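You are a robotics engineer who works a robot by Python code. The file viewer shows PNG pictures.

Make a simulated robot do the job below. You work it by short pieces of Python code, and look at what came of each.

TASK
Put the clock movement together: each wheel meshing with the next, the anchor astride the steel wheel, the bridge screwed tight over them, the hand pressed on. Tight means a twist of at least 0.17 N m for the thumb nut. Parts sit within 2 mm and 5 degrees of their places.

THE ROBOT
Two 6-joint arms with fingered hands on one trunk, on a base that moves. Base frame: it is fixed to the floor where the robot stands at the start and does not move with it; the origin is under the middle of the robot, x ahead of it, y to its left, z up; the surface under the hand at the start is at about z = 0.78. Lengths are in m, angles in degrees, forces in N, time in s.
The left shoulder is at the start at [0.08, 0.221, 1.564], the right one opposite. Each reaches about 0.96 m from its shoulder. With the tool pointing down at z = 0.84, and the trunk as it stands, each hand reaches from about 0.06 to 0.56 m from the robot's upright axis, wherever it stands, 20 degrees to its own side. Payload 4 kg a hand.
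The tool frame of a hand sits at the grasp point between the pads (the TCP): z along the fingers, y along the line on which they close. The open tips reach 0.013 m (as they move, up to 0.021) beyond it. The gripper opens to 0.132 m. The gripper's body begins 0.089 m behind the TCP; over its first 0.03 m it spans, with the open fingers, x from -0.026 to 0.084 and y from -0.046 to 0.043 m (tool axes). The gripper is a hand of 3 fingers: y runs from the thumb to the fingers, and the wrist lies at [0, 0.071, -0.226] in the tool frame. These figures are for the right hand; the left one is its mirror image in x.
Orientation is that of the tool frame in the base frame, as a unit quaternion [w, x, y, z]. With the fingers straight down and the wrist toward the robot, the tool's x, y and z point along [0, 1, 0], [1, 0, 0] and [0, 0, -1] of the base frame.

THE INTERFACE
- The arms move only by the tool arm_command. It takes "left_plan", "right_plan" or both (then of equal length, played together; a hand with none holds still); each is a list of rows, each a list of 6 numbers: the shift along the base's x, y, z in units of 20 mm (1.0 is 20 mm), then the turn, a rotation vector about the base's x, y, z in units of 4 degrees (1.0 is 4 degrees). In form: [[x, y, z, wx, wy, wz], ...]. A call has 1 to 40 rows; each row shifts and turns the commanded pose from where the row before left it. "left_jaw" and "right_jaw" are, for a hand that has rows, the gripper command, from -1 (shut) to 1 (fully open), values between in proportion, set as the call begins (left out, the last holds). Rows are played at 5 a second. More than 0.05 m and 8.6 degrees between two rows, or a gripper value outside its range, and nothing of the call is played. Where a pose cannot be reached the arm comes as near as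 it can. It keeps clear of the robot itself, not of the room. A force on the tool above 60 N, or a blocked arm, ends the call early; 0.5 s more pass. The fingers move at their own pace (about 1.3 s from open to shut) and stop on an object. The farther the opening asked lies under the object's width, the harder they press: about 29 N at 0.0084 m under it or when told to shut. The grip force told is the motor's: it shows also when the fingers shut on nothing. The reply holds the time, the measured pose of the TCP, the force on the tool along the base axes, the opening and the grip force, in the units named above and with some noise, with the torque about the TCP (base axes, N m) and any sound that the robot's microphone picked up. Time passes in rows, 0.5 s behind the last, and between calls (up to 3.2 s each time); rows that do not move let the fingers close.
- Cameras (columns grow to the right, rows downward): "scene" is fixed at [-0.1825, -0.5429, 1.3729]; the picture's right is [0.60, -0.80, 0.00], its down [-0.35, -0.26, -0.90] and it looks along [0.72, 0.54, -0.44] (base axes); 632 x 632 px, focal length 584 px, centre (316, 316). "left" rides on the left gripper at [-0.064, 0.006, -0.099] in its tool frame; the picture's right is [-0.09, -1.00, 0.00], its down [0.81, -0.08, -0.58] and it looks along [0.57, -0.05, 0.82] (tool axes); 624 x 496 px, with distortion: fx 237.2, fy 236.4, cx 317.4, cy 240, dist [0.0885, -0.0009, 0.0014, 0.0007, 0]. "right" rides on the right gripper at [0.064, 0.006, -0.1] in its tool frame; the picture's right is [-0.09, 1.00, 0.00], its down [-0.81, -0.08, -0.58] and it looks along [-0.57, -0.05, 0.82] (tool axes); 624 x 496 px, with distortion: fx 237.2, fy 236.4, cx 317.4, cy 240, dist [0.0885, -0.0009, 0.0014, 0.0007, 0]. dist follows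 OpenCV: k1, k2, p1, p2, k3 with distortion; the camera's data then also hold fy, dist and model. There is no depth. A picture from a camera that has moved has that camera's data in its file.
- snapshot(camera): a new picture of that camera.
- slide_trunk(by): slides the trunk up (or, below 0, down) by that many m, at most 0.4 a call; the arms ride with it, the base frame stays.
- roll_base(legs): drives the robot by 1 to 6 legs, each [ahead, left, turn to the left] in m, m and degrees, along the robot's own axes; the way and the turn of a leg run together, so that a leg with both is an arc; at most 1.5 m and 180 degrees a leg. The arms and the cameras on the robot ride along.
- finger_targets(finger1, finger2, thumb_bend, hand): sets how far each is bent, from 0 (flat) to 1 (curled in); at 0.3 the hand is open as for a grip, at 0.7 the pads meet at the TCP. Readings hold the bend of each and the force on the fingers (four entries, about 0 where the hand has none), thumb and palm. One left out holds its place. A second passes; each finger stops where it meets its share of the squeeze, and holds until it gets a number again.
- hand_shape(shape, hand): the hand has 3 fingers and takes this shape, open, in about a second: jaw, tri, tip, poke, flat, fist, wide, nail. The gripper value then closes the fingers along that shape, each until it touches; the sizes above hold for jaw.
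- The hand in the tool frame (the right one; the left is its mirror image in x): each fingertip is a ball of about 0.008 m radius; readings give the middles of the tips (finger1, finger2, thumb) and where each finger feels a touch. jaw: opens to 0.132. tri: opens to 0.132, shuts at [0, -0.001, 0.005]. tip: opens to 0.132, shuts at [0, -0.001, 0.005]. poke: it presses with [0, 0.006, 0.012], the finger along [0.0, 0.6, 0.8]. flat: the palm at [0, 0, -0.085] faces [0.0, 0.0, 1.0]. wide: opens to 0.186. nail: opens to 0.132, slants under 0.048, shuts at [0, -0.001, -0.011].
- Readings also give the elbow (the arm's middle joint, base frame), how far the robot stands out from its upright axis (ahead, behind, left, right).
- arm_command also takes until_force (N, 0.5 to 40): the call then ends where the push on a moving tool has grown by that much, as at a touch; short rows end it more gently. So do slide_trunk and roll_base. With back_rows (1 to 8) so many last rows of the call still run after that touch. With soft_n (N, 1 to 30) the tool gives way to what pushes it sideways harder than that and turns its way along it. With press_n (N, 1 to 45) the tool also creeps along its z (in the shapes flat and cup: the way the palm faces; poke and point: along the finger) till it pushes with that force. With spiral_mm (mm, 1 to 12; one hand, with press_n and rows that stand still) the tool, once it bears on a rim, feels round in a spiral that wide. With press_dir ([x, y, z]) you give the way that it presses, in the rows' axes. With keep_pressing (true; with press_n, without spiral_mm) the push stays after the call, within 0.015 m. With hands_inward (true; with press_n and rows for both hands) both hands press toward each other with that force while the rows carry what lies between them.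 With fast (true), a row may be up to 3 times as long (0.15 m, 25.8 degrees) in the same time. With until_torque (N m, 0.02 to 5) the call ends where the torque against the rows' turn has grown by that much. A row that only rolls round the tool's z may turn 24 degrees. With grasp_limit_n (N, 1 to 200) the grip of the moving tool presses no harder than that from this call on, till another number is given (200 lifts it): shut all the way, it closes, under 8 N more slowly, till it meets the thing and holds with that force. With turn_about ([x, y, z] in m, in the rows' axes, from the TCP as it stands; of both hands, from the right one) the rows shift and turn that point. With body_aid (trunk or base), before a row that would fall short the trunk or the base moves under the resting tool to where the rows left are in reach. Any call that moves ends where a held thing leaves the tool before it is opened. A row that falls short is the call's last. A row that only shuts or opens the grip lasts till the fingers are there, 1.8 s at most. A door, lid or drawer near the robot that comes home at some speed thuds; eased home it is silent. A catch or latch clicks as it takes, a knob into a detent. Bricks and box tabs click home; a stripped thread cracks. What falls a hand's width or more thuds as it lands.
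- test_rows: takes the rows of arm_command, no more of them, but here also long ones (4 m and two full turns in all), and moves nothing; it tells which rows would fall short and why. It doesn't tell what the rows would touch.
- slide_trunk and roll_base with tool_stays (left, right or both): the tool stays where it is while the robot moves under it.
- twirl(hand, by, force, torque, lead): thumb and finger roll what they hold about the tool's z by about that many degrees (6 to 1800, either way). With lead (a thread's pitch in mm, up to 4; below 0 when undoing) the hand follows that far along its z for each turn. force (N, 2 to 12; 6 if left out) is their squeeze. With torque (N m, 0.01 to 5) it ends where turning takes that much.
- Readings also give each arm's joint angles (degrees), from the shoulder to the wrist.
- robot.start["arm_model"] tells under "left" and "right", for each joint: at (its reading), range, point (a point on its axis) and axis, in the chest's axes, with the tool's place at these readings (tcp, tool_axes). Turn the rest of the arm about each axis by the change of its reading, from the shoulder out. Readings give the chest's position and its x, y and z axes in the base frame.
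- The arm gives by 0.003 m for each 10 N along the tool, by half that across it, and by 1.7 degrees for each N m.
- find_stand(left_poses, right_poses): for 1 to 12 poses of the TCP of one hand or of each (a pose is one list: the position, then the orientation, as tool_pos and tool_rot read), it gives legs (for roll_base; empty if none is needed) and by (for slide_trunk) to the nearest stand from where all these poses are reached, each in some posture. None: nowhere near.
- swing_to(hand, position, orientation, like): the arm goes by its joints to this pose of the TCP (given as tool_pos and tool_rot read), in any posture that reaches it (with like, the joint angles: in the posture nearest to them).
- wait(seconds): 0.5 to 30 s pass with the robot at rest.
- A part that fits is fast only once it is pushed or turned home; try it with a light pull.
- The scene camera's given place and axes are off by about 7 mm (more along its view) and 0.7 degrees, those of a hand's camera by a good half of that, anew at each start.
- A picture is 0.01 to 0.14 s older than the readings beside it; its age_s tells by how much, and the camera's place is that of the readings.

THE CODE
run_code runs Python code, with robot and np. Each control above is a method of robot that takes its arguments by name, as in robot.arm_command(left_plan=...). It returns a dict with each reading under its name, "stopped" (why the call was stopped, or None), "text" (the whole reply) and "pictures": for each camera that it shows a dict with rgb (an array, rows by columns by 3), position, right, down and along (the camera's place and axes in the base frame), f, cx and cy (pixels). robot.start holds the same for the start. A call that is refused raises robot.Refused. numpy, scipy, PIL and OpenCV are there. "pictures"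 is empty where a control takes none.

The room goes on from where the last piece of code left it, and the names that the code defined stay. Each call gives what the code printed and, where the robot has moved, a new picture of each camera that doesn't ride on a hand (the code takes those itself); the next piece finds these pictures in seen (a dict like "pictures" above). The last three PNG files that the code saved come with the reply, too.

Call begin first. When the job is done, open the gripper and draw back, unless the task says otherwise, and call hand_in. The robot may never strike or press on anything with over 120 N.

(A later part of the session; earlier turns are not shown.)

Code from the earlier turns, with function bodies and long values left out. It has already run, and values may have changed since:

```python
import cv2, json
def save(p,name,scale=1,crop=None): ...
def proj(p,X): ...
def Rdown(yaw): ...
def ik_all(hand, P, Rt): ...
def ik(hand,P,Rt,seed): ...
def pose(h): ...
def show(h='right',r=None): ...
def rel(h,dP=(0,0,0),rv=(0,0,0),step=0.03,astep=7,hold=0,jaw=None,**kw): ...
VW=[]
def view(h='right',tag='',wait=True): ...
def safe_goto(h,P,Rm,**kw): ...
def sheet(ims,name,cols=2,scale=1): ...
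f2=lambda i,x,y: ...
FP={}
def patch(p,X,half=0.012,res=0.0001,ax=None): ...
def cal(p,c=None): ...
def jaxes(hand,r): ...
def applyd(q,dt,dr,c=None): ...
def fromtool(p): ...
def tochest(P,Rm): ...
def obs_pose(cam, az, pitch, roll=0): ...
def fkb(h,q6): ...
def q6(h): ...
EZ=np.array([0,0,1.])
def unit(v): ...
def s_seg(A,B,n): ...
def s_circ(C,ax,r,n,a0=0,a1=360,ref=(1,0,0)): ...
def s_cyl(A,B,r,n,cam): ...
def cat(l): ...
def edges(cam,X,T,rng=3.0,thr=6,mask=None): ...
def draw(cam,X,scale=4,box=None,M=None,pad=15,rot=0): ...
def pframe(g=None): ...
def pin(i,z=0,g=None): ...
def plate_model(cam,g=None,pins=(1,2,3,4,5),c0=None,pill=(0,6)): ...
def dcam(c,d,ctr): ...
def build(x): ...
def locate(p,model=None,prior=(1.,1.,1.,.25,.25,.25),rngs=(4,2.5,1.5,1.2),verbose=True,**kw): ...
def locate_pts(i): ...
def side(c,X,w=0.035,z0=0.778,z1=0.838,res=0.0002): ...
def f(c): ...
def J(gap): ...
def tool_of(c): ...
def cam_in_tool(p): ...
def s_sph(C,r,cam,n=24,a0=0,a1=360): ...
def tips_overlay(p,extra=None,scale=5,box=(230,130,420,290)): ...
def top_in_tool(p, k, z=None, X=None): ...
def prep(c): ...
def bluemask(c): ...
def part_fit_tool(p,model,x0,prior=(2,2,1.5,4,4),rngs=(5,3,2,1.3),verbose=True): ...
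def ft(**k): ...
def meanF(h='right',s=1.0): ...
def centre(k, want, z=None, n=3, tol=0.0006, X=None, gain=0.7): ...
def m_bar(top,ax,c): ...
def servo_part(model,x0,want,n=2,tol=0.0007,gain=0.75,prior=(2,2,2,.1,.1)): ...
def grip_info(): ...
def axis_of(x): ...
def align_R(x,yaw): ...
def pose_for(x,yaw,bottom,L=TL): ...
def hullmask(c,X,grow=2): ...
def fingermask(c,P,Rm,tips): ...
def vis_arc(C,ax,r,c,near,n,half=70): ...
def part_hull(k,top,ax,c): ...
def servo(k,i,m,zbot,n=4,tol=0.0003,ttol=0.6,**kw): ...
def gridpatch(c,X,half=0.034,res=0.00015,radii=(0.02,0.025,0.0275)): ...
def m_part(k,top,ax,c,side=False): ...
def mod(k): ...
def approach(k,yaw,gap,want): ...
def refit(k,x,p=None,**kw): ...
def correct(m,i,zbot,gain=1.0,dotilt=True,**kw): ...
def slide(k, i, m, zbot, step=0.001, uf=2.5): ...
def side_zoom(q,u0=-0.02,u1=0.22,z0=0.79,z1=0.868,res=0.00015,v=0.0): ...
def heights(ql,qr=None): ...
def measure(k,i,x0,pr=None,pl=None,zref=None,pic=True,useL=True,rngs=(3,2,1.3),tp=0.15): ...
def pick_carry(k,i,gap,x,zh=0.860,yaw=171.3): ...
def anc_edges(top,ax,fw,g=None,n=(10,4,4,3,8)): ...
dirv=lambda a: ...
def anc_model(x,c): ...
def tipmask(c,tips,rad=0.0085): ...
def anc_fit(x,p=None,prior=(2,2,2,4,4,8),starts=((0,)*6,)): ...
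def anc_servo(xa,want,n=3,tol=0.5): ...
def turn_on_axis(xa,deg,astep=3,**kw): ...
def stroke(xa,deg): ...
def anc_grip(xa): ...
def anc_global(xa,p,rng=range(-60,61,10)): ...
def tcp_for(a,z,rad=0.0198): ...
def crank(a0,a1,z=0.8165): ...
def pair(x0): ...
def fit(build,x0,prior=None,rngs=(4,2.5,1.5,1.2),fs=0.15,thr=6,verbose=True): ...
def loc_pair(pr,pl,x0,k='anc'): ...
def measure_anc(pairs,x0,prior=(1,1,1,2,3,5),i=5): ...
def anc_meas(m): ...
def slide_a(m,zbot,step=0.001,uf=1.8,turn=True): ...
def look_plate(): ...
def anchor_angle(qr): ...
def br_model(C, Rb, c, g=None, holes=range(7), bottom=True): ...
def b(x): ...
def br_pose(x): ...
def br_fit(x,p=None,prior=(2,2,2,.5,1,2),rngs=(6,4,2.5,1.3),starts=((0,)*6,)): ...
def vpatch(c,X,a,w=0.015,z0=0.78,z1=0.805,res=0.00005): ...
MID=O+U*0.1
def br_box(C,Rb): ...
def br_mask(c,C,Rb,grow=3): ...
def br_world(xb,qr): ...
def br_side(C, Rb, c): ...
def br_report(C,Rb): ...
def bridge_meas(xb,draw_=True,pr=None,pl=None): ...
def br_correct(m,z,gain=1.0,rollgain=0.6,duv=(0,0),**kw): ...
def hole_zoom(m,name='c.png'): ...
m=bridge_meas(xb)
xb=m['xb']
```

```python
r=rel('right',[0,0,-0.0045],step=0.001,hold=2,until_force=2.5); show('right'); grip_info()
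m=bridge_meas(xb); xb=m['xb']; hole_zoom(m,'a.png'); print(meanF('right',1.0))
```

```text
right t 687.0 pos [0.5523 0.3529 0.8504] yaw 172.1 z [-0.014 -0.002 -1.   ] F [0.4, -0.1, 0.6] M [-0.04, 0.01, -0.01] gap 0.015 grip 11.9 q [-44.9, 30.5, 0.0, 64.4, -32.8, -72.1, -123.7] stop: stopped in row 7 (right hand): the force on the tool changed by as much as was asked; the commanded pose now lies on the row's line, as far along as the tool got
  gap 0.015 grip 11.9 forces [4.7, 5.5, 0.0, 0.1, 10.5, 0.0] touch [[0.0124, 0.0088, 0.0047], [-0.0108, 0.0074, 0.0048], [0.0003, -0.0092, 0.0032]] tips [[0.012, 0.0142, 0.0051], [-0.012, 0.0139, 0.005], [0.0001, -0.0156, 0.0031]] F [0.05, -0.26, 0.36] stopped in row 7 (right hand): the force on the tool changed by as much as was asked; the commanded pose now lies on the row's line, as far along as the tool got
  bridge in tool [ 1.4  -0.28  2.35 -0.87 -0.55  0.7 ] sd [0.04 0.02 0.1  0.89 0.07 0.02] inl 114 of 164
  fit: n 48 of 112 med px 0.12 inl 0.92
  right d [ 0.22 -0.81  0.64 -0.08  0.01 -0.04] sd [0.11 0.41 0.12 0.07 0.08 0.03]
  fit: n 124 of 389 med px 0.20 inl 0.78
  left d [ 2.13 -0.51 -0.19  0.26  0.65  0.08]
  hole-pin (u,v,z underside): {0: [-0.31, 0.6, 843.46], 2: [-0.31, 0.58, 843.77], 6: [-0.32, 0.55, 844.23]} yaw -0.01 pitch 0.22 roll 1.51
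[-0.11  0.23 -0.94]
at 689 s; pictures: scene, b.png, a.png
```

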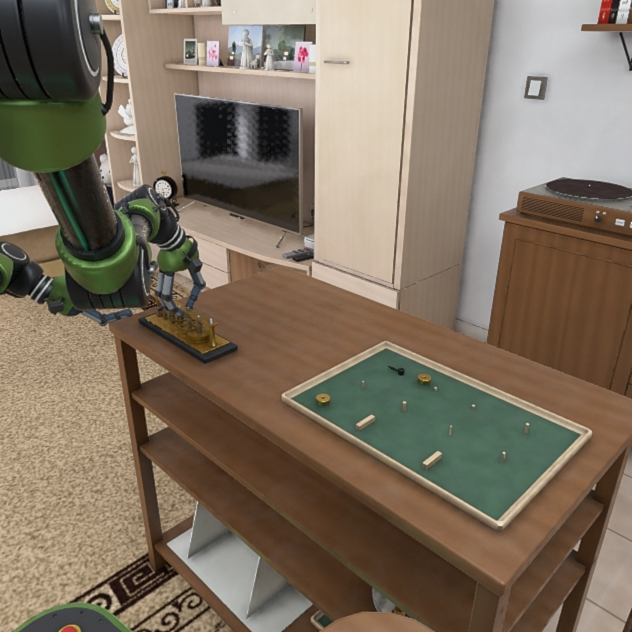

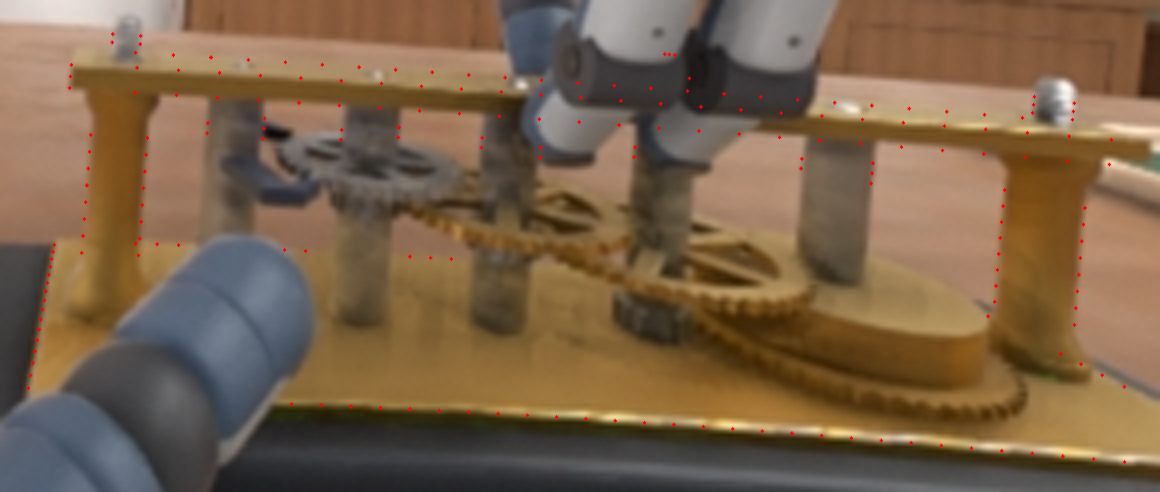

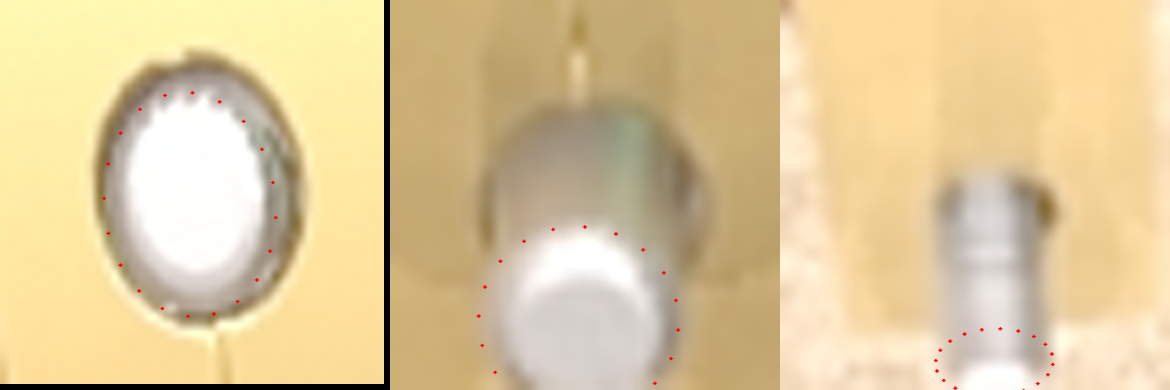

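```python
r=rel('right',hold=4,jaw=J(0.034)); grip_info()
r=rel('right',[0,0,0.05],step=0.008,until_force=3); show('right')
r=safe_goto('right',[MID[0],MID[1]-0.02,0.93],Rdown(171.3),jaw=J(0.06)); show('right')
pr=view(); pl=view('left',wait=False)
save(pr,'a.png',1.6)
im=np.rot90(pl['rgb'],-1).copy(); save(im,'b.png',4,crop=(200,310,496,480))
```

```text
gap 0.0339 grip 0.0 forces [0.1, 0.1, 0.0, 0.0, 0.1, 0.0] touch None tips [[0.0119, 0.0246, 0.0046], [-0.0113, 0.0249, 0.0047], [0.0, -0.0259, 0.0043]] F [-0.15, -0.06, -0.16] None
right t 693.0 pos [0.5513 0.3502 0.8999] yaw 172.1 z [-0.014 -0.002 -1.   ] F [-0.5, 0.0, 0.2] M [-0.02, 0.0, -0.01] gap 0.0339 grip 0.1 q [-44.9, 31.0, 0.0, 71.8, -31.7, -78.8, -128.1] stop: None
right t 694.0 pos [0.554  0.3312 0.9293] yaw 171.5 z [ 0.003 -0.003 -1.   ] F [0.0, 1.4, -0.4] M [-0.01, 0.01, 0.02] gap 0.0596 grip 0.0 q [-43.7, 29.4, 0.0, 79.5, -31.5, -83.0, -131.6] stop: None
at 695 s; pictures: scene, a.png, b.png
```

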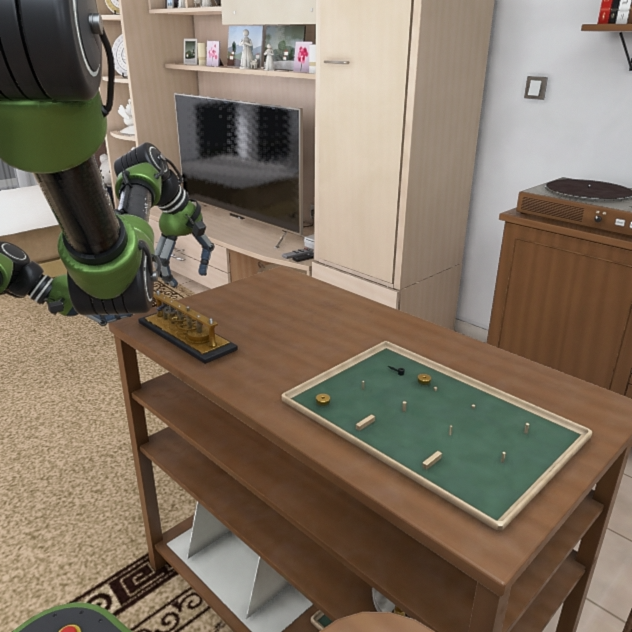

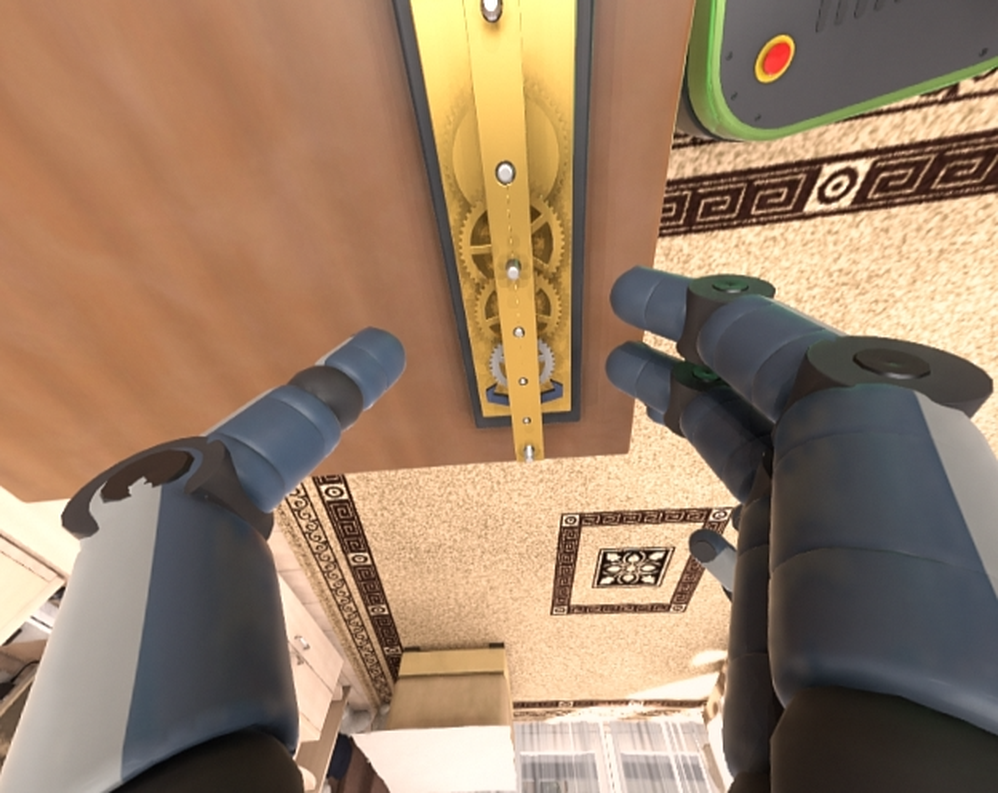

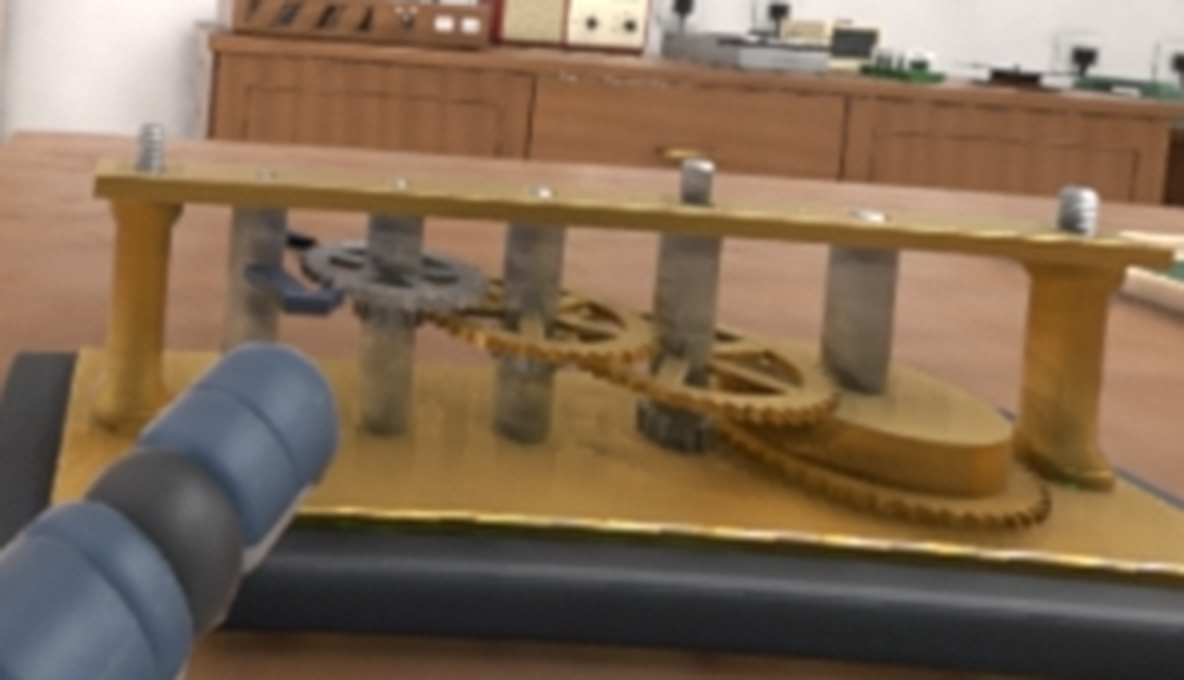

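```python
Ls=[v for v in VW if v['hand']=='left' and v['r']['time']>664]
print([round(v['r']['time']) for v in Ls])
a=np.rot90(Ls[0]['rgb'],-1).astype(np.float32).mean(2); 
regs={'pill0':(440,385,490,440),'pill6':(215,365,250,420),'base':(300,440,480,485),'bg':(30,200,200,340),'thumb':(200,395,290,460)}
def shift(a,b,bx):
    A=a[bx[1]:bx[3],bx[0]:bx[2]].copy(); B=b[bx[1]:bx[3],bx[0]:bx[2]].copy()
    w=np.eye(2,3,dtype=np.float32)
    try: cc,w=cv2.findTransformECC(A,B,w,cv2.MOTION_TRANSLATION,(3,100,1e-6),None,3)
    except Exception as e: return None
    return w[:,2].round(2).tolist()
for v in Ls[1::2]+Ls[-2:]:
    b=np.rot90(v['rgb'],-1).astype(np.float32).mean(2)
    print(round(v['r']['time']),{k:shift(a,b,bx) for k,bx in regs.items()})
ql=m['ql']; ims=[]
for j in (0,6):
    w=unit((ql['position']-pin(j,0.853))*[1,1,0]); s=np.cross(EZ,w)
    for v in (Ls[0],Ls[-1]):
        q=dict(ql,rgb=v['rgb']); ims.append(patch(q,pin(j,0.852)+w*0.002,0.009,0.00005,ax=(s,-EZ)))
sheet(ims,'a.png',4)
```

```text
[665, 666, 668, 670, 671, 672, 674, 675, 676, 678, 681, 684, 688, 694]
666 {'pill0': [0.23000000417232513, 0.17000000178813934], 'pill6': [0.14000000059604645, 0.12999999523162842], 'base': [-1.6100000143051147, -0.009999999776482582], 'bg': [0.10999999940395355, 0.07000000029802322], 'thumb': [0.09000000357627869, 0.029999999329447746]}
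670 {'pill0': [0.14000000059604645, 0.07000000029802322], 'pill6': [0.07000000029802322, -0.019999999552965164], 'base': [-0.8299999833106995, 0.05999999865889549], 'bg': [0.10000000149011612, 0.09000000357627869], 'thumb': [0.03999999910593033, -0.05000000074505806]}
672 {'pill0': [0.11999999731779099, 0.09000000357627869], 'pill6': [0.07999999821186066, 0.03999999910593033], 'base': [-0.8500000238418579, 0.05999999865889549], 'bg': [0.07999999821186066, 0.07999999821186066], 'thumb': [0.07999999821186066, -0.009999999776482582]}
675 {'pill0': [-0.009999999776482582, 0.07999999821186066], 'pill6': [0.019999999552965164, 0.03999999910593033], 'base': [-1.090000033378601, 0.03999999910593033], 'bg': [0.09000000357627869, 0.09000000357627869], 'thumb': [0.009999999776482582, -0.029999999329447746]}
678 {'pill0': [0.14000000059604645, 0.07999999821186066], 'pill6': [0.11999999731779099, 0.03999999910593033], 'base': [-0.550000011920929, 0.029999999329447746], 'bg': [0.11999999731779099, 0.05000000074505806], 'thumb': [0.07999999821186066, -0.03999999910593033]}
684 {'pill0': [0.07999999821186066, 0.05999999865889549], 'pill6': [0.10999999940395355, 0.03999999910593033], 'base': [-0.5600000023841858, 0.03999999910593033], 'bg': [0.10000000149011612, 0.07000000029802322], 'thumb': [0.07000000029802322, 0.019999999552965164]}
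694 {'pill0': [-0.699999988079071, 0.3799999952316284], 'pill6': [0.11999999731779099, 0.27000001072883606], 'base': [-0.9100000262260437, 0.23999999463558197], 'bg': [0.15000000596046448, 0.23000000417232513], 'thumb': [0.10999999940395355, 0.23999999463558197]}
688 {'pill0': [-0.6600000262260437, 0.20999999344348907], 'pill6': [0.1899999976158142, 0.28999999165534973], 'base': [-0.9599999785423279, 0.05000000074505806], 'bg': [0.2199999988079071, 0.12999999523162842], 'thumb': [0.1599999964237213, 0.03999999910593033]}
694 {'pill0': [-0.699999988079071, 0.3799999952316284], 'pill6': [0.11999999731779099, 0.27000001072883606], 'base': [-0.9100000262260437, 0.23999999463558197], 'bg': [0.15000000596046448, 0.23000000417232513], 'thumb': [0.10999999940395355, 0.23999999463558197]}
at 695 s; pictures: a.png
```

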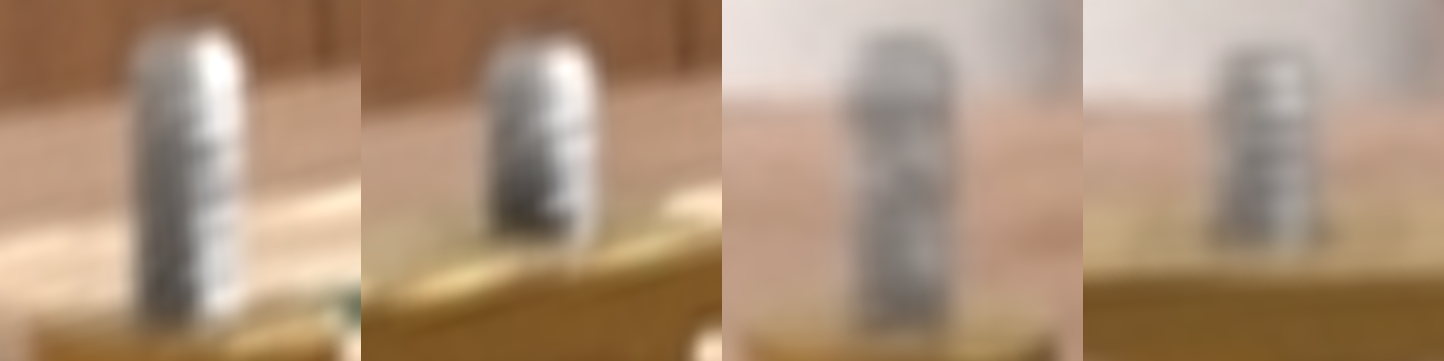

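```python
def yaw_scan(hand,P,dz,seed,y0,step=8):
    out=[]
    for sg in (1,-1):
        q=np.array(seed,float); last=None
        for k in range(0,46):
            y=y0+sg*k*step; Pc,Rc_=tochest(np.array(P)-[0,0,dz],Rdown(y)); s=ik(hand,Pc,Rc_,q)
            if s is None or (k>0 and np.abs(s-q).max()>45): break
            q=s; last=(y,q.astype(int).tolist())
        out.append(last)
    return out[::-1]
import time; t0=time.time()
for j in (0,6):
    for dz in (-0.3,-0.2,-0.1,0,0.06,0.12,0.18):
        print(j,dz,yaw_scan('right',pin(j,0.858),dz,[-45,30,66,-32,-74,-125],165))
print(time.time()-t0)
```

```text
0 -0.3 [(165, [-39, 40, 104, -35, -114, -150]), (197, [-35, 38, 109, -13, -108, -171])]
0 -0.2 [(141, [-40, 33, 96, -44, -113, -125]), (197, [-35, 27, 107, -12, -96, -168])]
0 -0.1 [(125, [-40, 29, 84, -44, -111, -103]), (197, [-35, 19, 100, -12, -81, -165])]
0 0 [(101, [-39, 31, 63, -38, -112, -72]), (205, [-33, 15, 89, -6, -65, -171])]
0 0.06 [(-139, [-31, 14, 80, 7, -56, 168]), (205, [-33, 14, 80, -7, -55, -170])]
0 0.12 [(93, [-38, 45, 17, -32, -89, -47]), (205, [-33, 15, 68, -8, -45, -168])]
0 0.18 [(141, [-39, 34, 27, -46, -62, -79]), (205, [-33, 19, 52, -11, -33, -165])]
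6 -0.3 [(117, [-51, 79, 20, -40, -113, -79]), (213, [-47, 55, 72, -9, -88, -170])]
6 -0.2 [(125, [-51, 70, 24, -40, -103, -81]), (213, [-46, 47, 69, -9, -78, -168])]
6 -0.1 [(141, [-51, 63, 20, -41, -85, -86]), (213, [-46, 42, 61, -10, -65, -166])]
6 0 [None, None]
6 0.06 [None, None]
6 0.12 [None, None]
6 0.18 [None, None]
5.141783237457275
at 695 s; pictures: none, as the robot has not moved
```

```python
for j,z in ((6,0.860),(6,0.875),(6,0.90),(0,0.87),(2,0.87)):
    for dz in (-0.1,-0.05,0,0.03,0.06):
        print(j,z,dz,yaw_scan('right',pin(j,z),dz,[-48,45,50,-25,-62,-140],190,5))
for j in (6,0):
  for dz in (-0.1,0,0.03,0.06,0.09):
    Pc,Rc_=tochest(pin(j,0.86)-[0,0,dz],Rdown(-150)); s=ik_all('left',Pc,Rc_)
    print('left',j,dz,[yaw_scan('left',pin(j,0.86),dz,q,-150) for q in s[:1]])
```

```text
6 0.86 -0.1 [(140, [-51, 64, 18, -41, -86, -85]), (215, [-46, 42, 61, -8, -65, -168])]
6 0.86 -0.05 [(155, [-51, 58, 22, -41, -74, -95]), (215, [-46, 42, 54, -9, -57, -167])]
6 0.86 0 [(175, [-50, 53, 25, -38, -59, -111]), (215, [-46, 43, 44, -10, -48, -165])]
6 0.86 0.03 [(190, [-49, 51, 23, -34, -47, -124]), (220, [-45, 44, 36, -6, -41, -172])]
6 0.86 0.06 [None, None]
6 0.875 -0.1 [(140, [-51, 62, 26, -40, -89, -88]), (215, [-46, 43, 63, -8, -67, -169])]
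6 0.875 -0.05 [(150, [-51, 60, 21, -41, -78, -92]), (215, [-46, 42, 57, -9, -60, -167])]
6 0.875 0 [(165, [-50, 58, 17, -41, -63, -100]), (215, [-46, 42, 48, -10, -51, -166])]
6 0.875 0.03 [(180, [-49, 53, 21, -38, -53, -113]), (215, [-46, 43, 40, -11, -45, -164])]
6 0.875 0.06 [None, None]
6 0.9 -0.1 [(135, [-51, 64, 26, -40, -94, -86]), (215, [-46, 44, 65, -8, -71, -169])]
6 0.9 -0.05 [(145, [-51, 61, 24, -41, -84, -90]), (215, [-46, 42, 60, -8, -64, -168])]
6 0.9 0 [(160, [-51, 56, 25, -40, -71, -100]), (215, [-46, 42, 53, -9, -56, -167])]
6 0.9 0.03 [(170, [-50, 54, 24, -40, -62, -106]), (215, [-46, 42, 47, -10, -50, -166])]
6 0.9 0.06 [(180, [-49, 57, 13, -40, -50, -109]), (220, [-45, 43, 39, -6, -44, -172])]
0 0.87 -0.1 [(120, [-40, 31, 84, -45, -115, -100]), (200, [-34, 20, 101, -10, -83, -168])]
0 0.87 -0.05 [(110, [-39, 31, 75, -43, -115, -86]), (200, [-34, 17, 97, -10, -75, -167])]
0 0.87 0 [(100, [-39, 32, 65, -39, -114, -72]), (205, [-33, 15, 91, -6, -67, -171])]
0 0.87 0.03 [(90, [-38, 34, 56, -34, -114, -59]), (205, [-33, 14, 87, -7, -62, -171])]
0 0.87 0.06 [(70, [-36, 40, 41, -24, -115, -37]), (205, [-33, 14, 82, -7, -57, -170])]
2 0.87 -0.1 [(115, [-45, 42, 63, -42, -115, -86]), (210, [-39, 28, 89, -7, -78, -172])]
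2 0.87 -0.05 [(105, [-44, 44, 52, -38, -113, -71]), (210, [-39, 25, 84, -7, -70, -171])]
2 0.87 0 [(80, [-42, 55, 22, -25, -110, -39]), (210, [-39, 24, 78, -7, -63, -170])]
2 0.87 0.03 [(95, [-43, 53, 20, -31, -100, -50]), (210, [-39, 24, 73, -8, -58, -169])]
2 0.87 0.06 [(110, [-44, 51, 20, -36, -90, -60]), (210, [-39, 24, 68, -8, -53, -168])]
left 6 -0.1 [[(-166, [4, 12, 111, -6, -83, -171]), (-94, [-3, 20, 98, -43, -111, -110])]]
left 6 0 [[(-166, [4, 7, 100, -6, -67, -169]), (-70, [-2, 21, 80, -39, -113, -80])]]
left 6 0.03 [[(-166, [4, 6, 95, -7, -62, -169]), (-62, [-2, 22, 73, -36, -113, -70])]]
left 6 0.06 [[(-166, [4, 6, 91, -7, -57, -168]), (-54, [-1, 24, 65, -33, -113, -60])]]
left 6 0.09 [[(-166, [4, 6, 85, -7, -52, -167]), (-38, [0, 28, 54, -25, -113, -42])]]
left 0 -0.1 [[(-190, [-19, 11, 113, -5, -84, -172]), (-118, [-27, 19, 100, -43, -112, -111])]]
left 0 0 [[(-190, [-20, 6, 101, -6, -67, -170]), (-94, [-26, 20, 82, -40, -113, -81])]]
left 0 0.03 [[(-190, [-20, 5, 97, -6, -63, -169]), (-86, [-26, 21, 76, -37, -114, -71])]]
left 0 0.06 [[(-190, [-20, 5, 92, -7, -58, -168]), (-78, [-25, 23, 68, -33, -113, -60])]]
left 0 0.09 [[(-190, [-20, 5, 87, -7, -53, -168]), (-62, [-24, 26, 57, -25, -114, -43])]]
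at 695 s; pictures: none, as the robot has not moved
```

```python
r=safe_goto('right',[0.54,0.12,0.91],Rdown(145),jaw=J(0.045)); show('right')
r=safe_goto('right',[0.53,0.0,0.86],Rdown(130)); show('right')
p1=view()
r=safe_goto('right',[0.5184,-0.0446,0.83],Rdown(125),step=0.015); show('right')
p2=view()
print(FP['nut1'],top_in_tool(p1,'nut1'),top_in_tool(p2,'nut1'))
ims=[]
for p in (p1,p2):
    uv=proj(cal(p),FP['nut1']); ims.append(cv2.resize(p['rgb'][int(uv[1])-40:int(uv[1])+40,int(uv[0])-40:int(uv[0])+40],None,fx=8,fy=8,interpolation=cv2.INTER_CUBIC))
sheet(ims,'a.png',2); save(p2,'b.png',1.5)
```

```text
right t 696.9 pos [0.5397 0.1222 0.911 ] yaw 144.5 z [ 0.005  0.003 -1.   ] F [0.1, 0.7, -0.4] M [-0.02, 0.0, 0.0] gap 0.0441 grip 0.1 q [-26.8, 12.7, 0.0, 101.7, -35.4, -92.3, -126.6] stop: None
right t 698.4 pos [ 0.5302 -0.002   0.8588] yaw 130.2 z [-0.009  0.001 -1.   ] F [-0.1, 0.2, 0.1] M [0.01, -0.02, 0.0] gap 0.0441 grip 0.0 q [-12.8, 6.1, 0.0, 101.8, -35.4, -87.5, -122.8] stop: None
right t 700.7 pos [ 0.5176 -0.0444  0.8296] yaw 124.9 z [-0.001  0.002 -1.   ] F [-0.2, 0.1, 0.8] M [-0.01, 0.02, -0.01] gap 0.0441 grip 0.1 q [-7.6, 3.1, 0.0, 100.5, -35.7, -83.7, -120.0] stop: None
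[ 0.5184 -0.0446  0.7967] (array([ 0.5163, -0.044 ,  0.7967]), array([ 0.0369, -0.0246,  0.0614]), array([ 6.65  , 24.2524]), np.float64(0.90625)) (array([ 0.517 , -0.0448,  0.7967]), array([ 0.0006, -0.0005,  0.0324]), array([ 6.4834, 24.3903]), np.float64(0.9479166666666666))
at 701 s; pictures: scene, a.png, b.png
```

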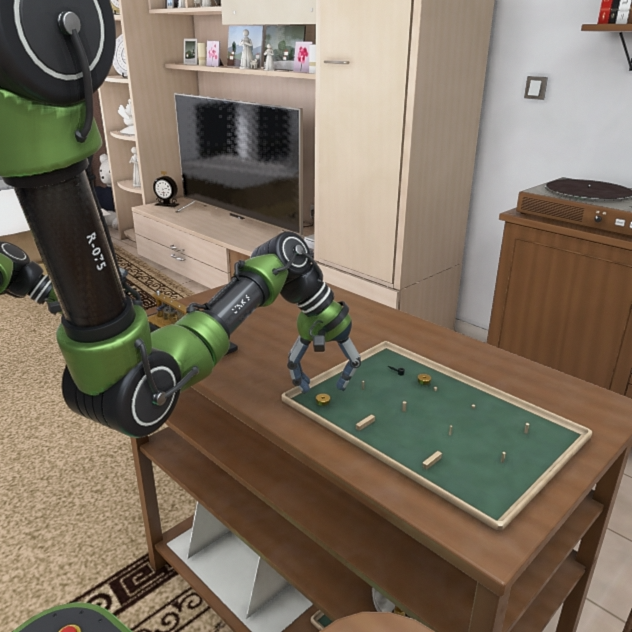

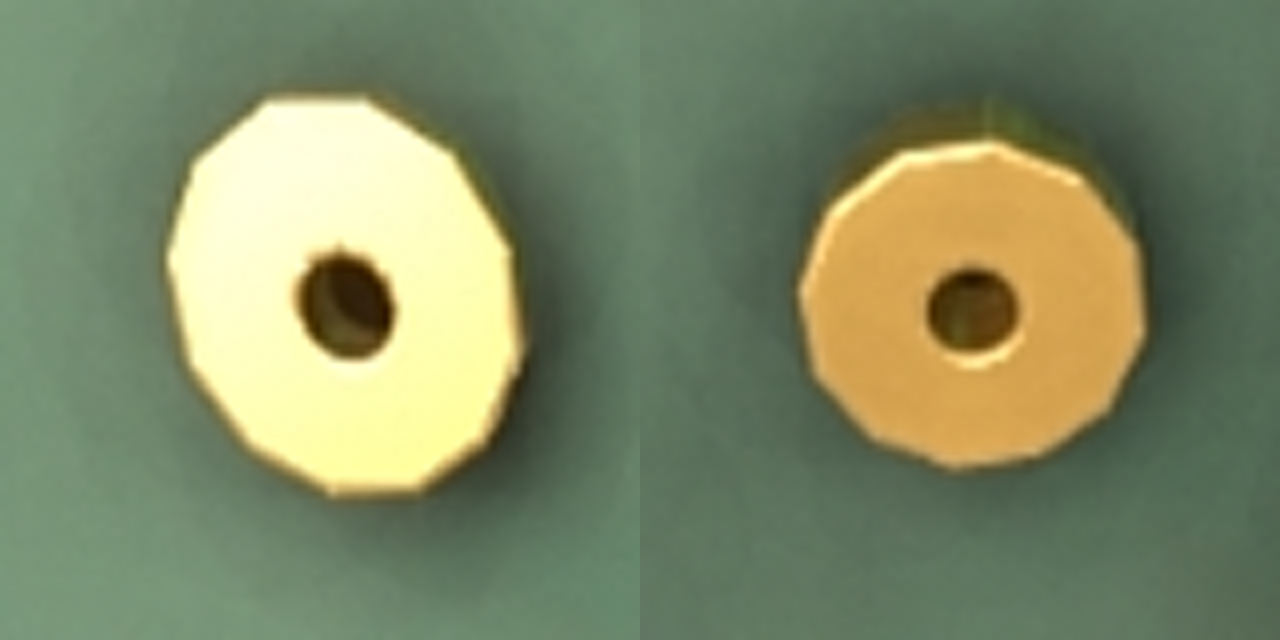

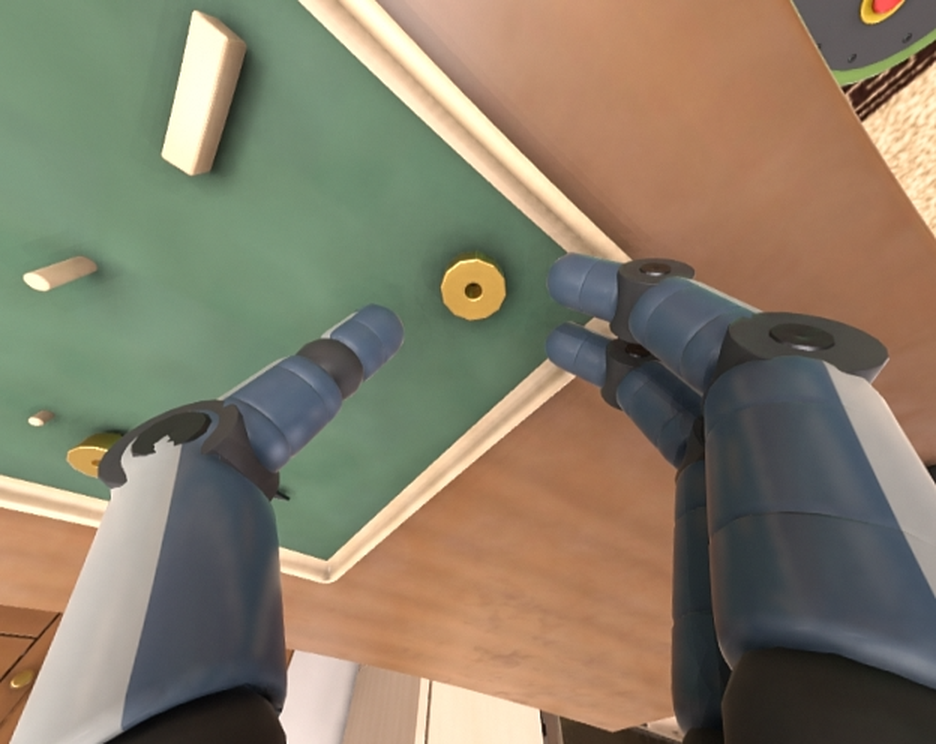

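```python
NG=dict(a=12.0,rh=3.3,th=8.5)
def nut_model(C,ax,ph,c,g=None,bottom=True,ref=(1,0,0)):
    g=g or NG; e1=unit(np.array(ref)-ax*(ax@np.array(ref))); e2=np.cross(ax,e1); R=g['a']*1e-3/np.cos(np.radians(15)); l=[]
    Vx=[C+R*(np.cos(t)*e1+np.sin(t)*e2) for t in np.radians(ph+15+30*np.arange(13))]
    for k in range(12):
        A,B=Vx[k],Vx[k+1]; A,B=A+(B-A)*0.12,B-(B-A)*0.12; N=unit((A+B)/2-C); w=c['position']-A
        if w@ax>0 or w@N>0: l.append(s_seg(A,B,4))
        if bottom and unit(w)@N>0.2: l.append(s_seg(A-ax*g['th']*1e-3,B-ax*g['th']*1e-3,4))
    if (c['position']-C)@ax>0.03: l.append(s_circ(C,ax,g['rh']*1e-3,16))
    return cat(l)
def nut_fit(x0,p=None,prior=(2,2,1.5,3,3,30),rngs=(5,3,2,1.3),phases=(0,10,20),bottom=False):
    p=p or view(); c=prep(cam_in_tool(p)); c['mask']=bluemask(c); best=None
    b=lambda x:[(c,*nut_model(np.array(x[:3])*1e-3,unit([np.radians(x[3]),np.radians(x[4]),-1]),x[5],c,bottom=bottom))]
    for ph in phases:
        y,sd,M=fit(b,np.array(x0,float)+[0,0,0,0,0,ph],prior,rngs,verbose=False); s=((np.abs(((proj(c,b(y)[0][1])-M[0][0])*M[0][1]).sum(1))<0.25)&M[0][2]).sum()
        if best is None or s>best[0]: best=(s,y,sd,M)
    s,y,sd,M=best; y[5]=(y[5]+15)%30-15
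    print('  nut in tool',y.round(2),'sd',sd.round(2),'inl',s,'of',M[0][2].sum())
    uv=proj(c,y[:3]*1e-3).astype(int)
    return y,draw(c,b(y)[0][1],7,(uv[0]-45,uv[1]-45,uv[0]+45,uv[1]+45))
xn,im=nut_fit([0.6,-0.5,32.4,0,0,0],p2,prior=(2,2,1.5,.2,.2,30))
c=prep(cam_in_tool(p2)); c['mask']=None
for th0 in (6,8,10,12):
    x,sd,M=fit(lambda x:[(c,*nut_model(xn[:3]*1e-3,-EZ,xn[5],c,dict(NG,th=x[0],a=x[1],rh=x[2])))],[th0,12,3.3],None,(1.5,1.2),verbose=False); print(th0,x.round(2),sd.round(2))
P,Rm=pose('right')
want=np.array([1.1,1.8,14]); d=Rm@(xn[:3]-want)*1e-3
r=rel('right',d,[0,0,xn[5]],step=0.006,jaw=J(0.036),hold=1,until_force=3); show('right')
x0=np.r_[want,0,0,0]; xn,im2=nut_fit(x0,prior=(2,2,1.5,.2,.2,30),bottom=True); sheet([im,im2],'a.png'); grip_info()
```

```text
nut in tool [ 0.8  -0.43 31.76  0.14 -0.07  2.56] sd [0.13 0.03 0.29 0.3  0.3  0.83] inl 58 of 64
6 [ 7.56 12.02  3.22] [0.2  0.02 0.04]
8 [ 7.71 12.02  3.22] [0.21 0.03 0.04]
10 [ 7.56 12.01  3.22] [0.21 0.03 0.04]
12 [ 8.39 12.01  3.22] [0.23 0.03 0.04]
right t 702.5 pos [ 0.5196 -0.0462  0.8131] yaw 127.4 z [ 0.001 -0.002 -1.   ] F [0.7, 0.8, -0.1] M [0.02, -0.01, -0.02] gap 0.0345 grip 0.0 q [-7.2, 2.6, 0.0, 98.2, -35.1, -79.9, -120.6] stop: None
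Traceback (most recent call last):
  File "code116", line 16, in nut_fit
    y,sd,M=fit(b,np.array(x0,float)+[0,0,0,0,0,ph],prior,rngs,verbose=False); s=((np.abs(((proj(c,b(y)[0][1])-M[0][0])*M[0][1]).sum(1))<0.25)&M[0][2]).sum()
           ~~~^^^^^^^^^^^^^^^^^^^^^^^^^^^^^^^^^^^^^^^^^^^^^^^^^^^^^^^^^^^^^^
  File "code80", line 10, in fit
    r=least_squares(f,x,x_scale='jac',max_nfev=25); x=r.x
  File "code80", line 8, in f
    e=raw(y); e=np.sign(e)*s*np.sqrt(np.log1p((e/s)**2))
  File "code80", line 6, in raw
    def raw(y): return np.concatenate([((np.atleast_2d(proj(c,X))-u)*n).sum(1)[k] for (c,X,T),(u,n,k) in zip(build(y),M)])
                                         ~~~~~~~~~~~~~~~~~~~~~~~~^~
ValueError: operands could not be broadcast together with shapes (76,2) (80,2)
at 703 s; pictures: scene
```

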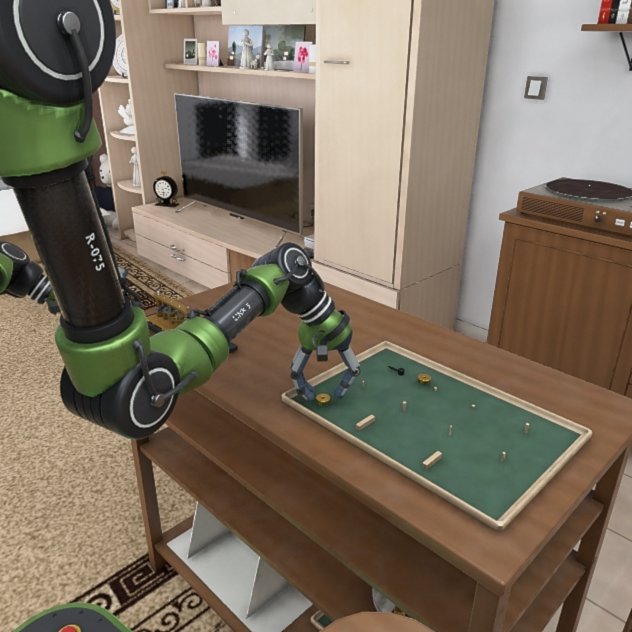

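```python
NG=dict(a=12.0,rh=3.22,th=8.0)
def nut_model(C,ax,ph,c,g=None,bottom=True,ref=(1,0,0),vis=None):
    g=g or NG; e1=unit(np.array(ref)-ax*(ax@np.array(ref))); e2=np.cross(ax,e1); R=g['a']*1e-3/np.cos(np.radians(15)); l=[]
    Vx=[C+R*(np.cos(t)*e1+np.sin(t)*e2) for t in np.radians(ph+15+30*np.arange(13))]
    Cv,phv=(C,ph) if vis is None else vis; w=unit(c['position']-Cv)
    for k in range(12):
        A,B=Vx[k],Vx[k+1]; A,B=A+(B-A)*0.12,B-(B-A)*0.12; t=np.radians(phv+30*(k+1)); N=np.cos(t)*e1+np.sin(t)*e2
        l.append(s_seg(A,B,4))
        if bottom and w@N>0.3: l.append(s_seg(A-ax*g['th']*1e-3,B-ax*g['th']*1e-3,4))
    l.append(s_circ(C,ax,g['rh']*1e-3,16))
    return cat(l)
def nut_fit(x0,p=None,prior=(2,2,1.5,3,3,30),rngs=(5,3,2,1.3),phases=(0,10,-10),bottom=True,mask=None):
    p=p or view(); c=prep(cam_in_tool(p)); c['mask']=bluemask(c); best=None
    for ph in phases:
        xs=np.array(x0,float)+[0,0,0,0,0,ph]
        b=lambda x,xs=xs:[(c,*nut_model(np.array(x[:3])*1e-3,unit([np.radians(x[3]),np.radians(x[4]),-1]),x[5],c,bottom=bottom,vis=(xs[:3]*1e-3,xs[5])))]
        y,sd,M=fit(b,xs,prior,rngs,verbose=False); s=((np.abs(((proj(c,b(y)[0][1])-M[0][0])*M[0][1]).sum(1))<0.25)&M[0][2]).sum()
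        if best is None or s>best[0]: best=(s,y,sd,M,b(y)[0][1])
    s,y,sd,M,X=best; y[5]=(y[5]+15)%30-15
    print('  nut in tool',y.round(2),'sd',sd.round(2),'inl',s,'of',M[0][2].sum())
    uv=proj(c,y[:3]*1e-3).astype(int)
    return y,draw(c,X,7,(uv[0]-45,uv[1]-45,uv[0]+45,uv[1]+45))
xn,im2=nut_fit(x0,prior=(2,2,1.5,.2,.2,30)); save(im2,'a.png'); grip_info()
```

```text
nut in tool [ 1.86  1.75 14.06  0.04 -0.16 -0.49] sd [0.09 0.03 0.19 0.25 0.28 0.67] inl 70 of 79
  gap 0.0348 grip 0.0 forces [0.0, 0.0, 0.1, 0.1, 0.0, 0.1] touch None tips [[0.0121, 0.0256, 0.0051], [-0.0121, 0.0264, 0.0051], [0.0001, -0.0278, 0.0041]] F [0.11, -0.23, -0.32] None
at 704 s; pictures: scene, a.png
```

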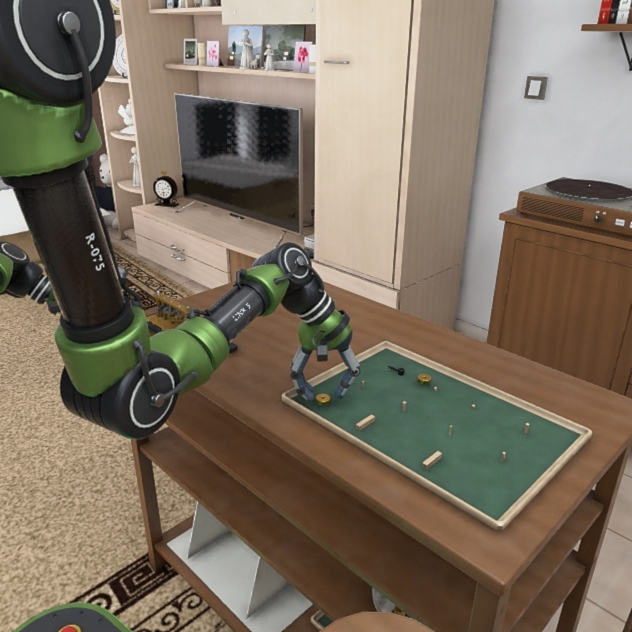

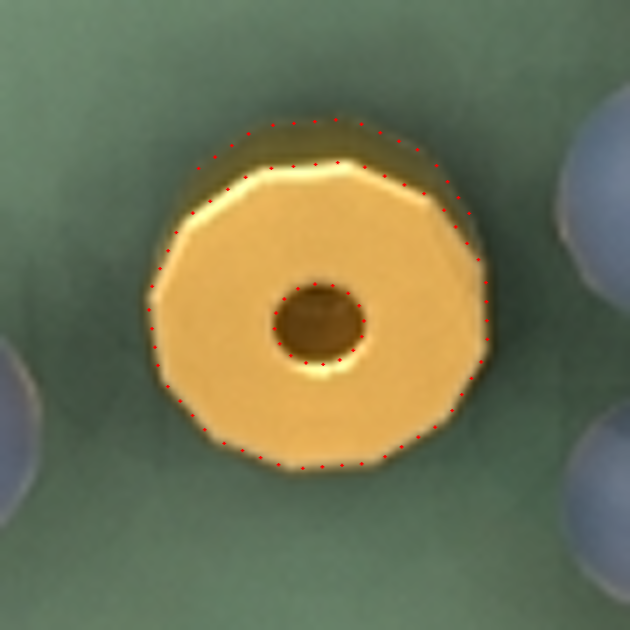

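```python
P,Rm=pose('right')
want=np.array([1.1,1.5,1.6]); d=Rm@(xn[:3]-want)*1e-3
r=rel('right',d,step=0.003,hold=1,until_force=1.8); show('right')
xn,im2=nut_fit(np.r_[want,0,0,0],prior=(2,2,1.5,.2,.2,30),phases=(0,)); save(im2,'a.png'); grip_info()
```

```text
right t 705.2 pos [ 0.5188 -0.0449  0.8013] yaw 127.4 z [ 0.002  0.001 -1.   ] F [0.5, 0.0, 0.0] M [0.01, 0.0, -0.03] gap 0.0348 grip 0.1 q [-7.2, 2.4, 0.0, 96.5, -35.3, -78.3, -119.5] stop: None
  nut in tool [ 1.29  1.45  2.4   0.01 -0.22  0.1 ] sd [0.09 0.03 0.17 0.24 0.27 0.64] inl 71 of 76
  gap 0.0348 grip 0.1 forces [0.0, 0.0, 0.0, 0.0, 0.0, 0.1] touch None tips [[0.0121, 0.0256, 0.0051], [-0.0121, 0.0264, 0.0051], [0.0001, -0.0278, 0.0041]] F [-0.08, 0.36, 0.19] None
at 706 s; pictures: scene, a.png
```

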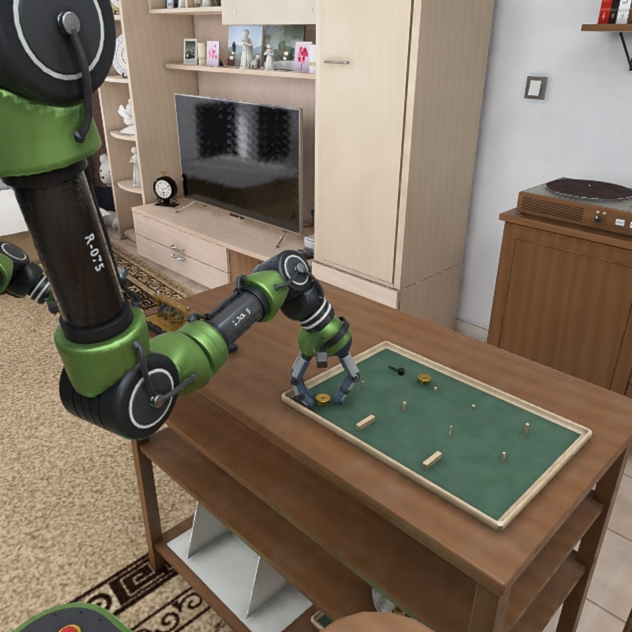

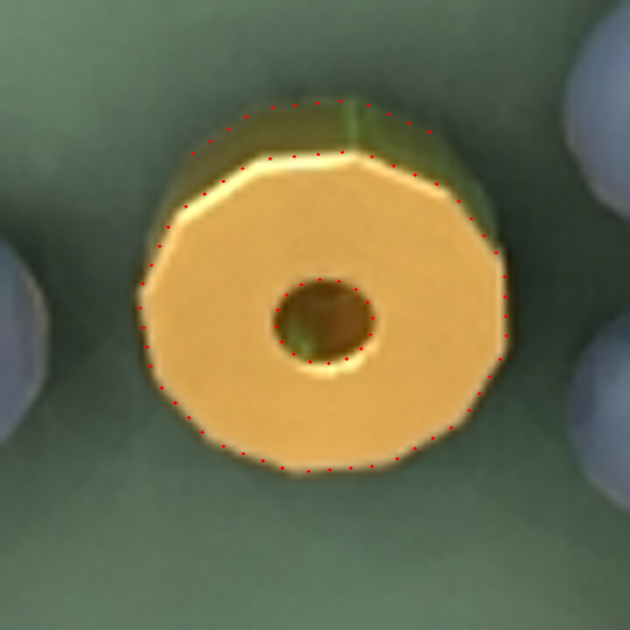

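```python
r=rel('right',[0,0,-0.0013],step=0.001,hold=1,until_force=1.5); show('right')
xn,im=nut_fit(xn,prior=(2,2,1.5,.2,.2,30),phases=(0,))
r=rel('right',hold=3,jaw=J(0.022),grasp_limit_n=9); grip_info()
r=rel('right',hold=5,jaw=J(0.012),grasp_limit_n=9); grip_info()
xn,im=nut_fit(xn,phases=(0,))
r=rel('right',[0,0,0.02],step=0.004,hold=1); show('right'); grip_info()
xn,im2=nut_fit(xn,phases=(0,)); sheet([im,im2],'a.png'); print(meanF('right',1))
```

```text
right t 706.5 pos [ 0.5197 -0.0456  0.8007] yaw 127.4 z [ 0.001 -0.002 -1.   ] F [0.1, 0.1, 1.0] M [0.01, -0.02, -0.02] gap 0.0348 grip 0.0 q [-7.1, 2.4, 0.0, 96.3, -35.3, -78.1, -119.4] stop: None
  nut in tool [ 0.91  2.1   1.4   0.02 -0.27 -0.39] sd [0.09 0.02 0.16 0.24 0.26 0.65] inl 70 of 76
  gap 0.0232 grip 0.0 forces [0.0, 0.0, 0.0, 0.0, 0.0, 0.0] touch None tips [[0.0122, 0.019, 0.0045], [-0.0121, 0.0191, 0.0055], [-0.0004, -0.021, 0.0033]] F [0.01, 0.03, 0.62] None
  gap 0.0184 grip 9.0 forces [3.1, 3.8, 0.1, 0.0, 6.7, 0.0] touch [[0.0067, 0.011, 0.0037], [-0.0069, 0.0115, 0.0046], [0.0001, -0.0095, 0.0031]] tips [[0.0118, 0.0146, 0.0035], [-0.0119, 0.0147, 0.0053], [0.0001, -0.017, 0.0026]] F [0.08, 0.13, 0.03] None
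  nut in tool [ 1.35  1.83  0.42 -0.72  2.38 -4.63] sd [0.15 0.03 0.27 0.42 0.59 0.86] inl 44 of 54
right t 712.8 pos [ 0.5192 -0.0454  0.8189] yaw 127.4 z [ 0.002  0.001 -1.   ] F [-0.6, -0.3, -0.3] M [-0.03, -0.02, -0.01] gap 0.0184 grip 9.1 q [-7.2, 2.5, 0.0, 99.4, -35.0, -80.8, -121.2] stop: None
  gap 0.0184 grip 9.1 forces [3.1, 3.6, 0.0, 0.0, 6.7, 0.0] touch [[0.0072, 0.011, 0.0046], [-0.0075, 0.0111, 0.0054], [-0.0007, -0.0097, 0.0032]] tips [[0.0118, 0.0146, 0.0035], [-0.0119, 0.0147, 0.0053], [0.0001, -0.017, 0.0026]] F None None
  nut in tool [ 1.22  1.81  0.57 -0.76  1.84 -4.82] sd [0.12 0.03 0.23 0.38 0.59 0.84] inl 50 of 54
[ 0.08  0.08 -0.66]
at 714 s; pictures: scene, a.png
```

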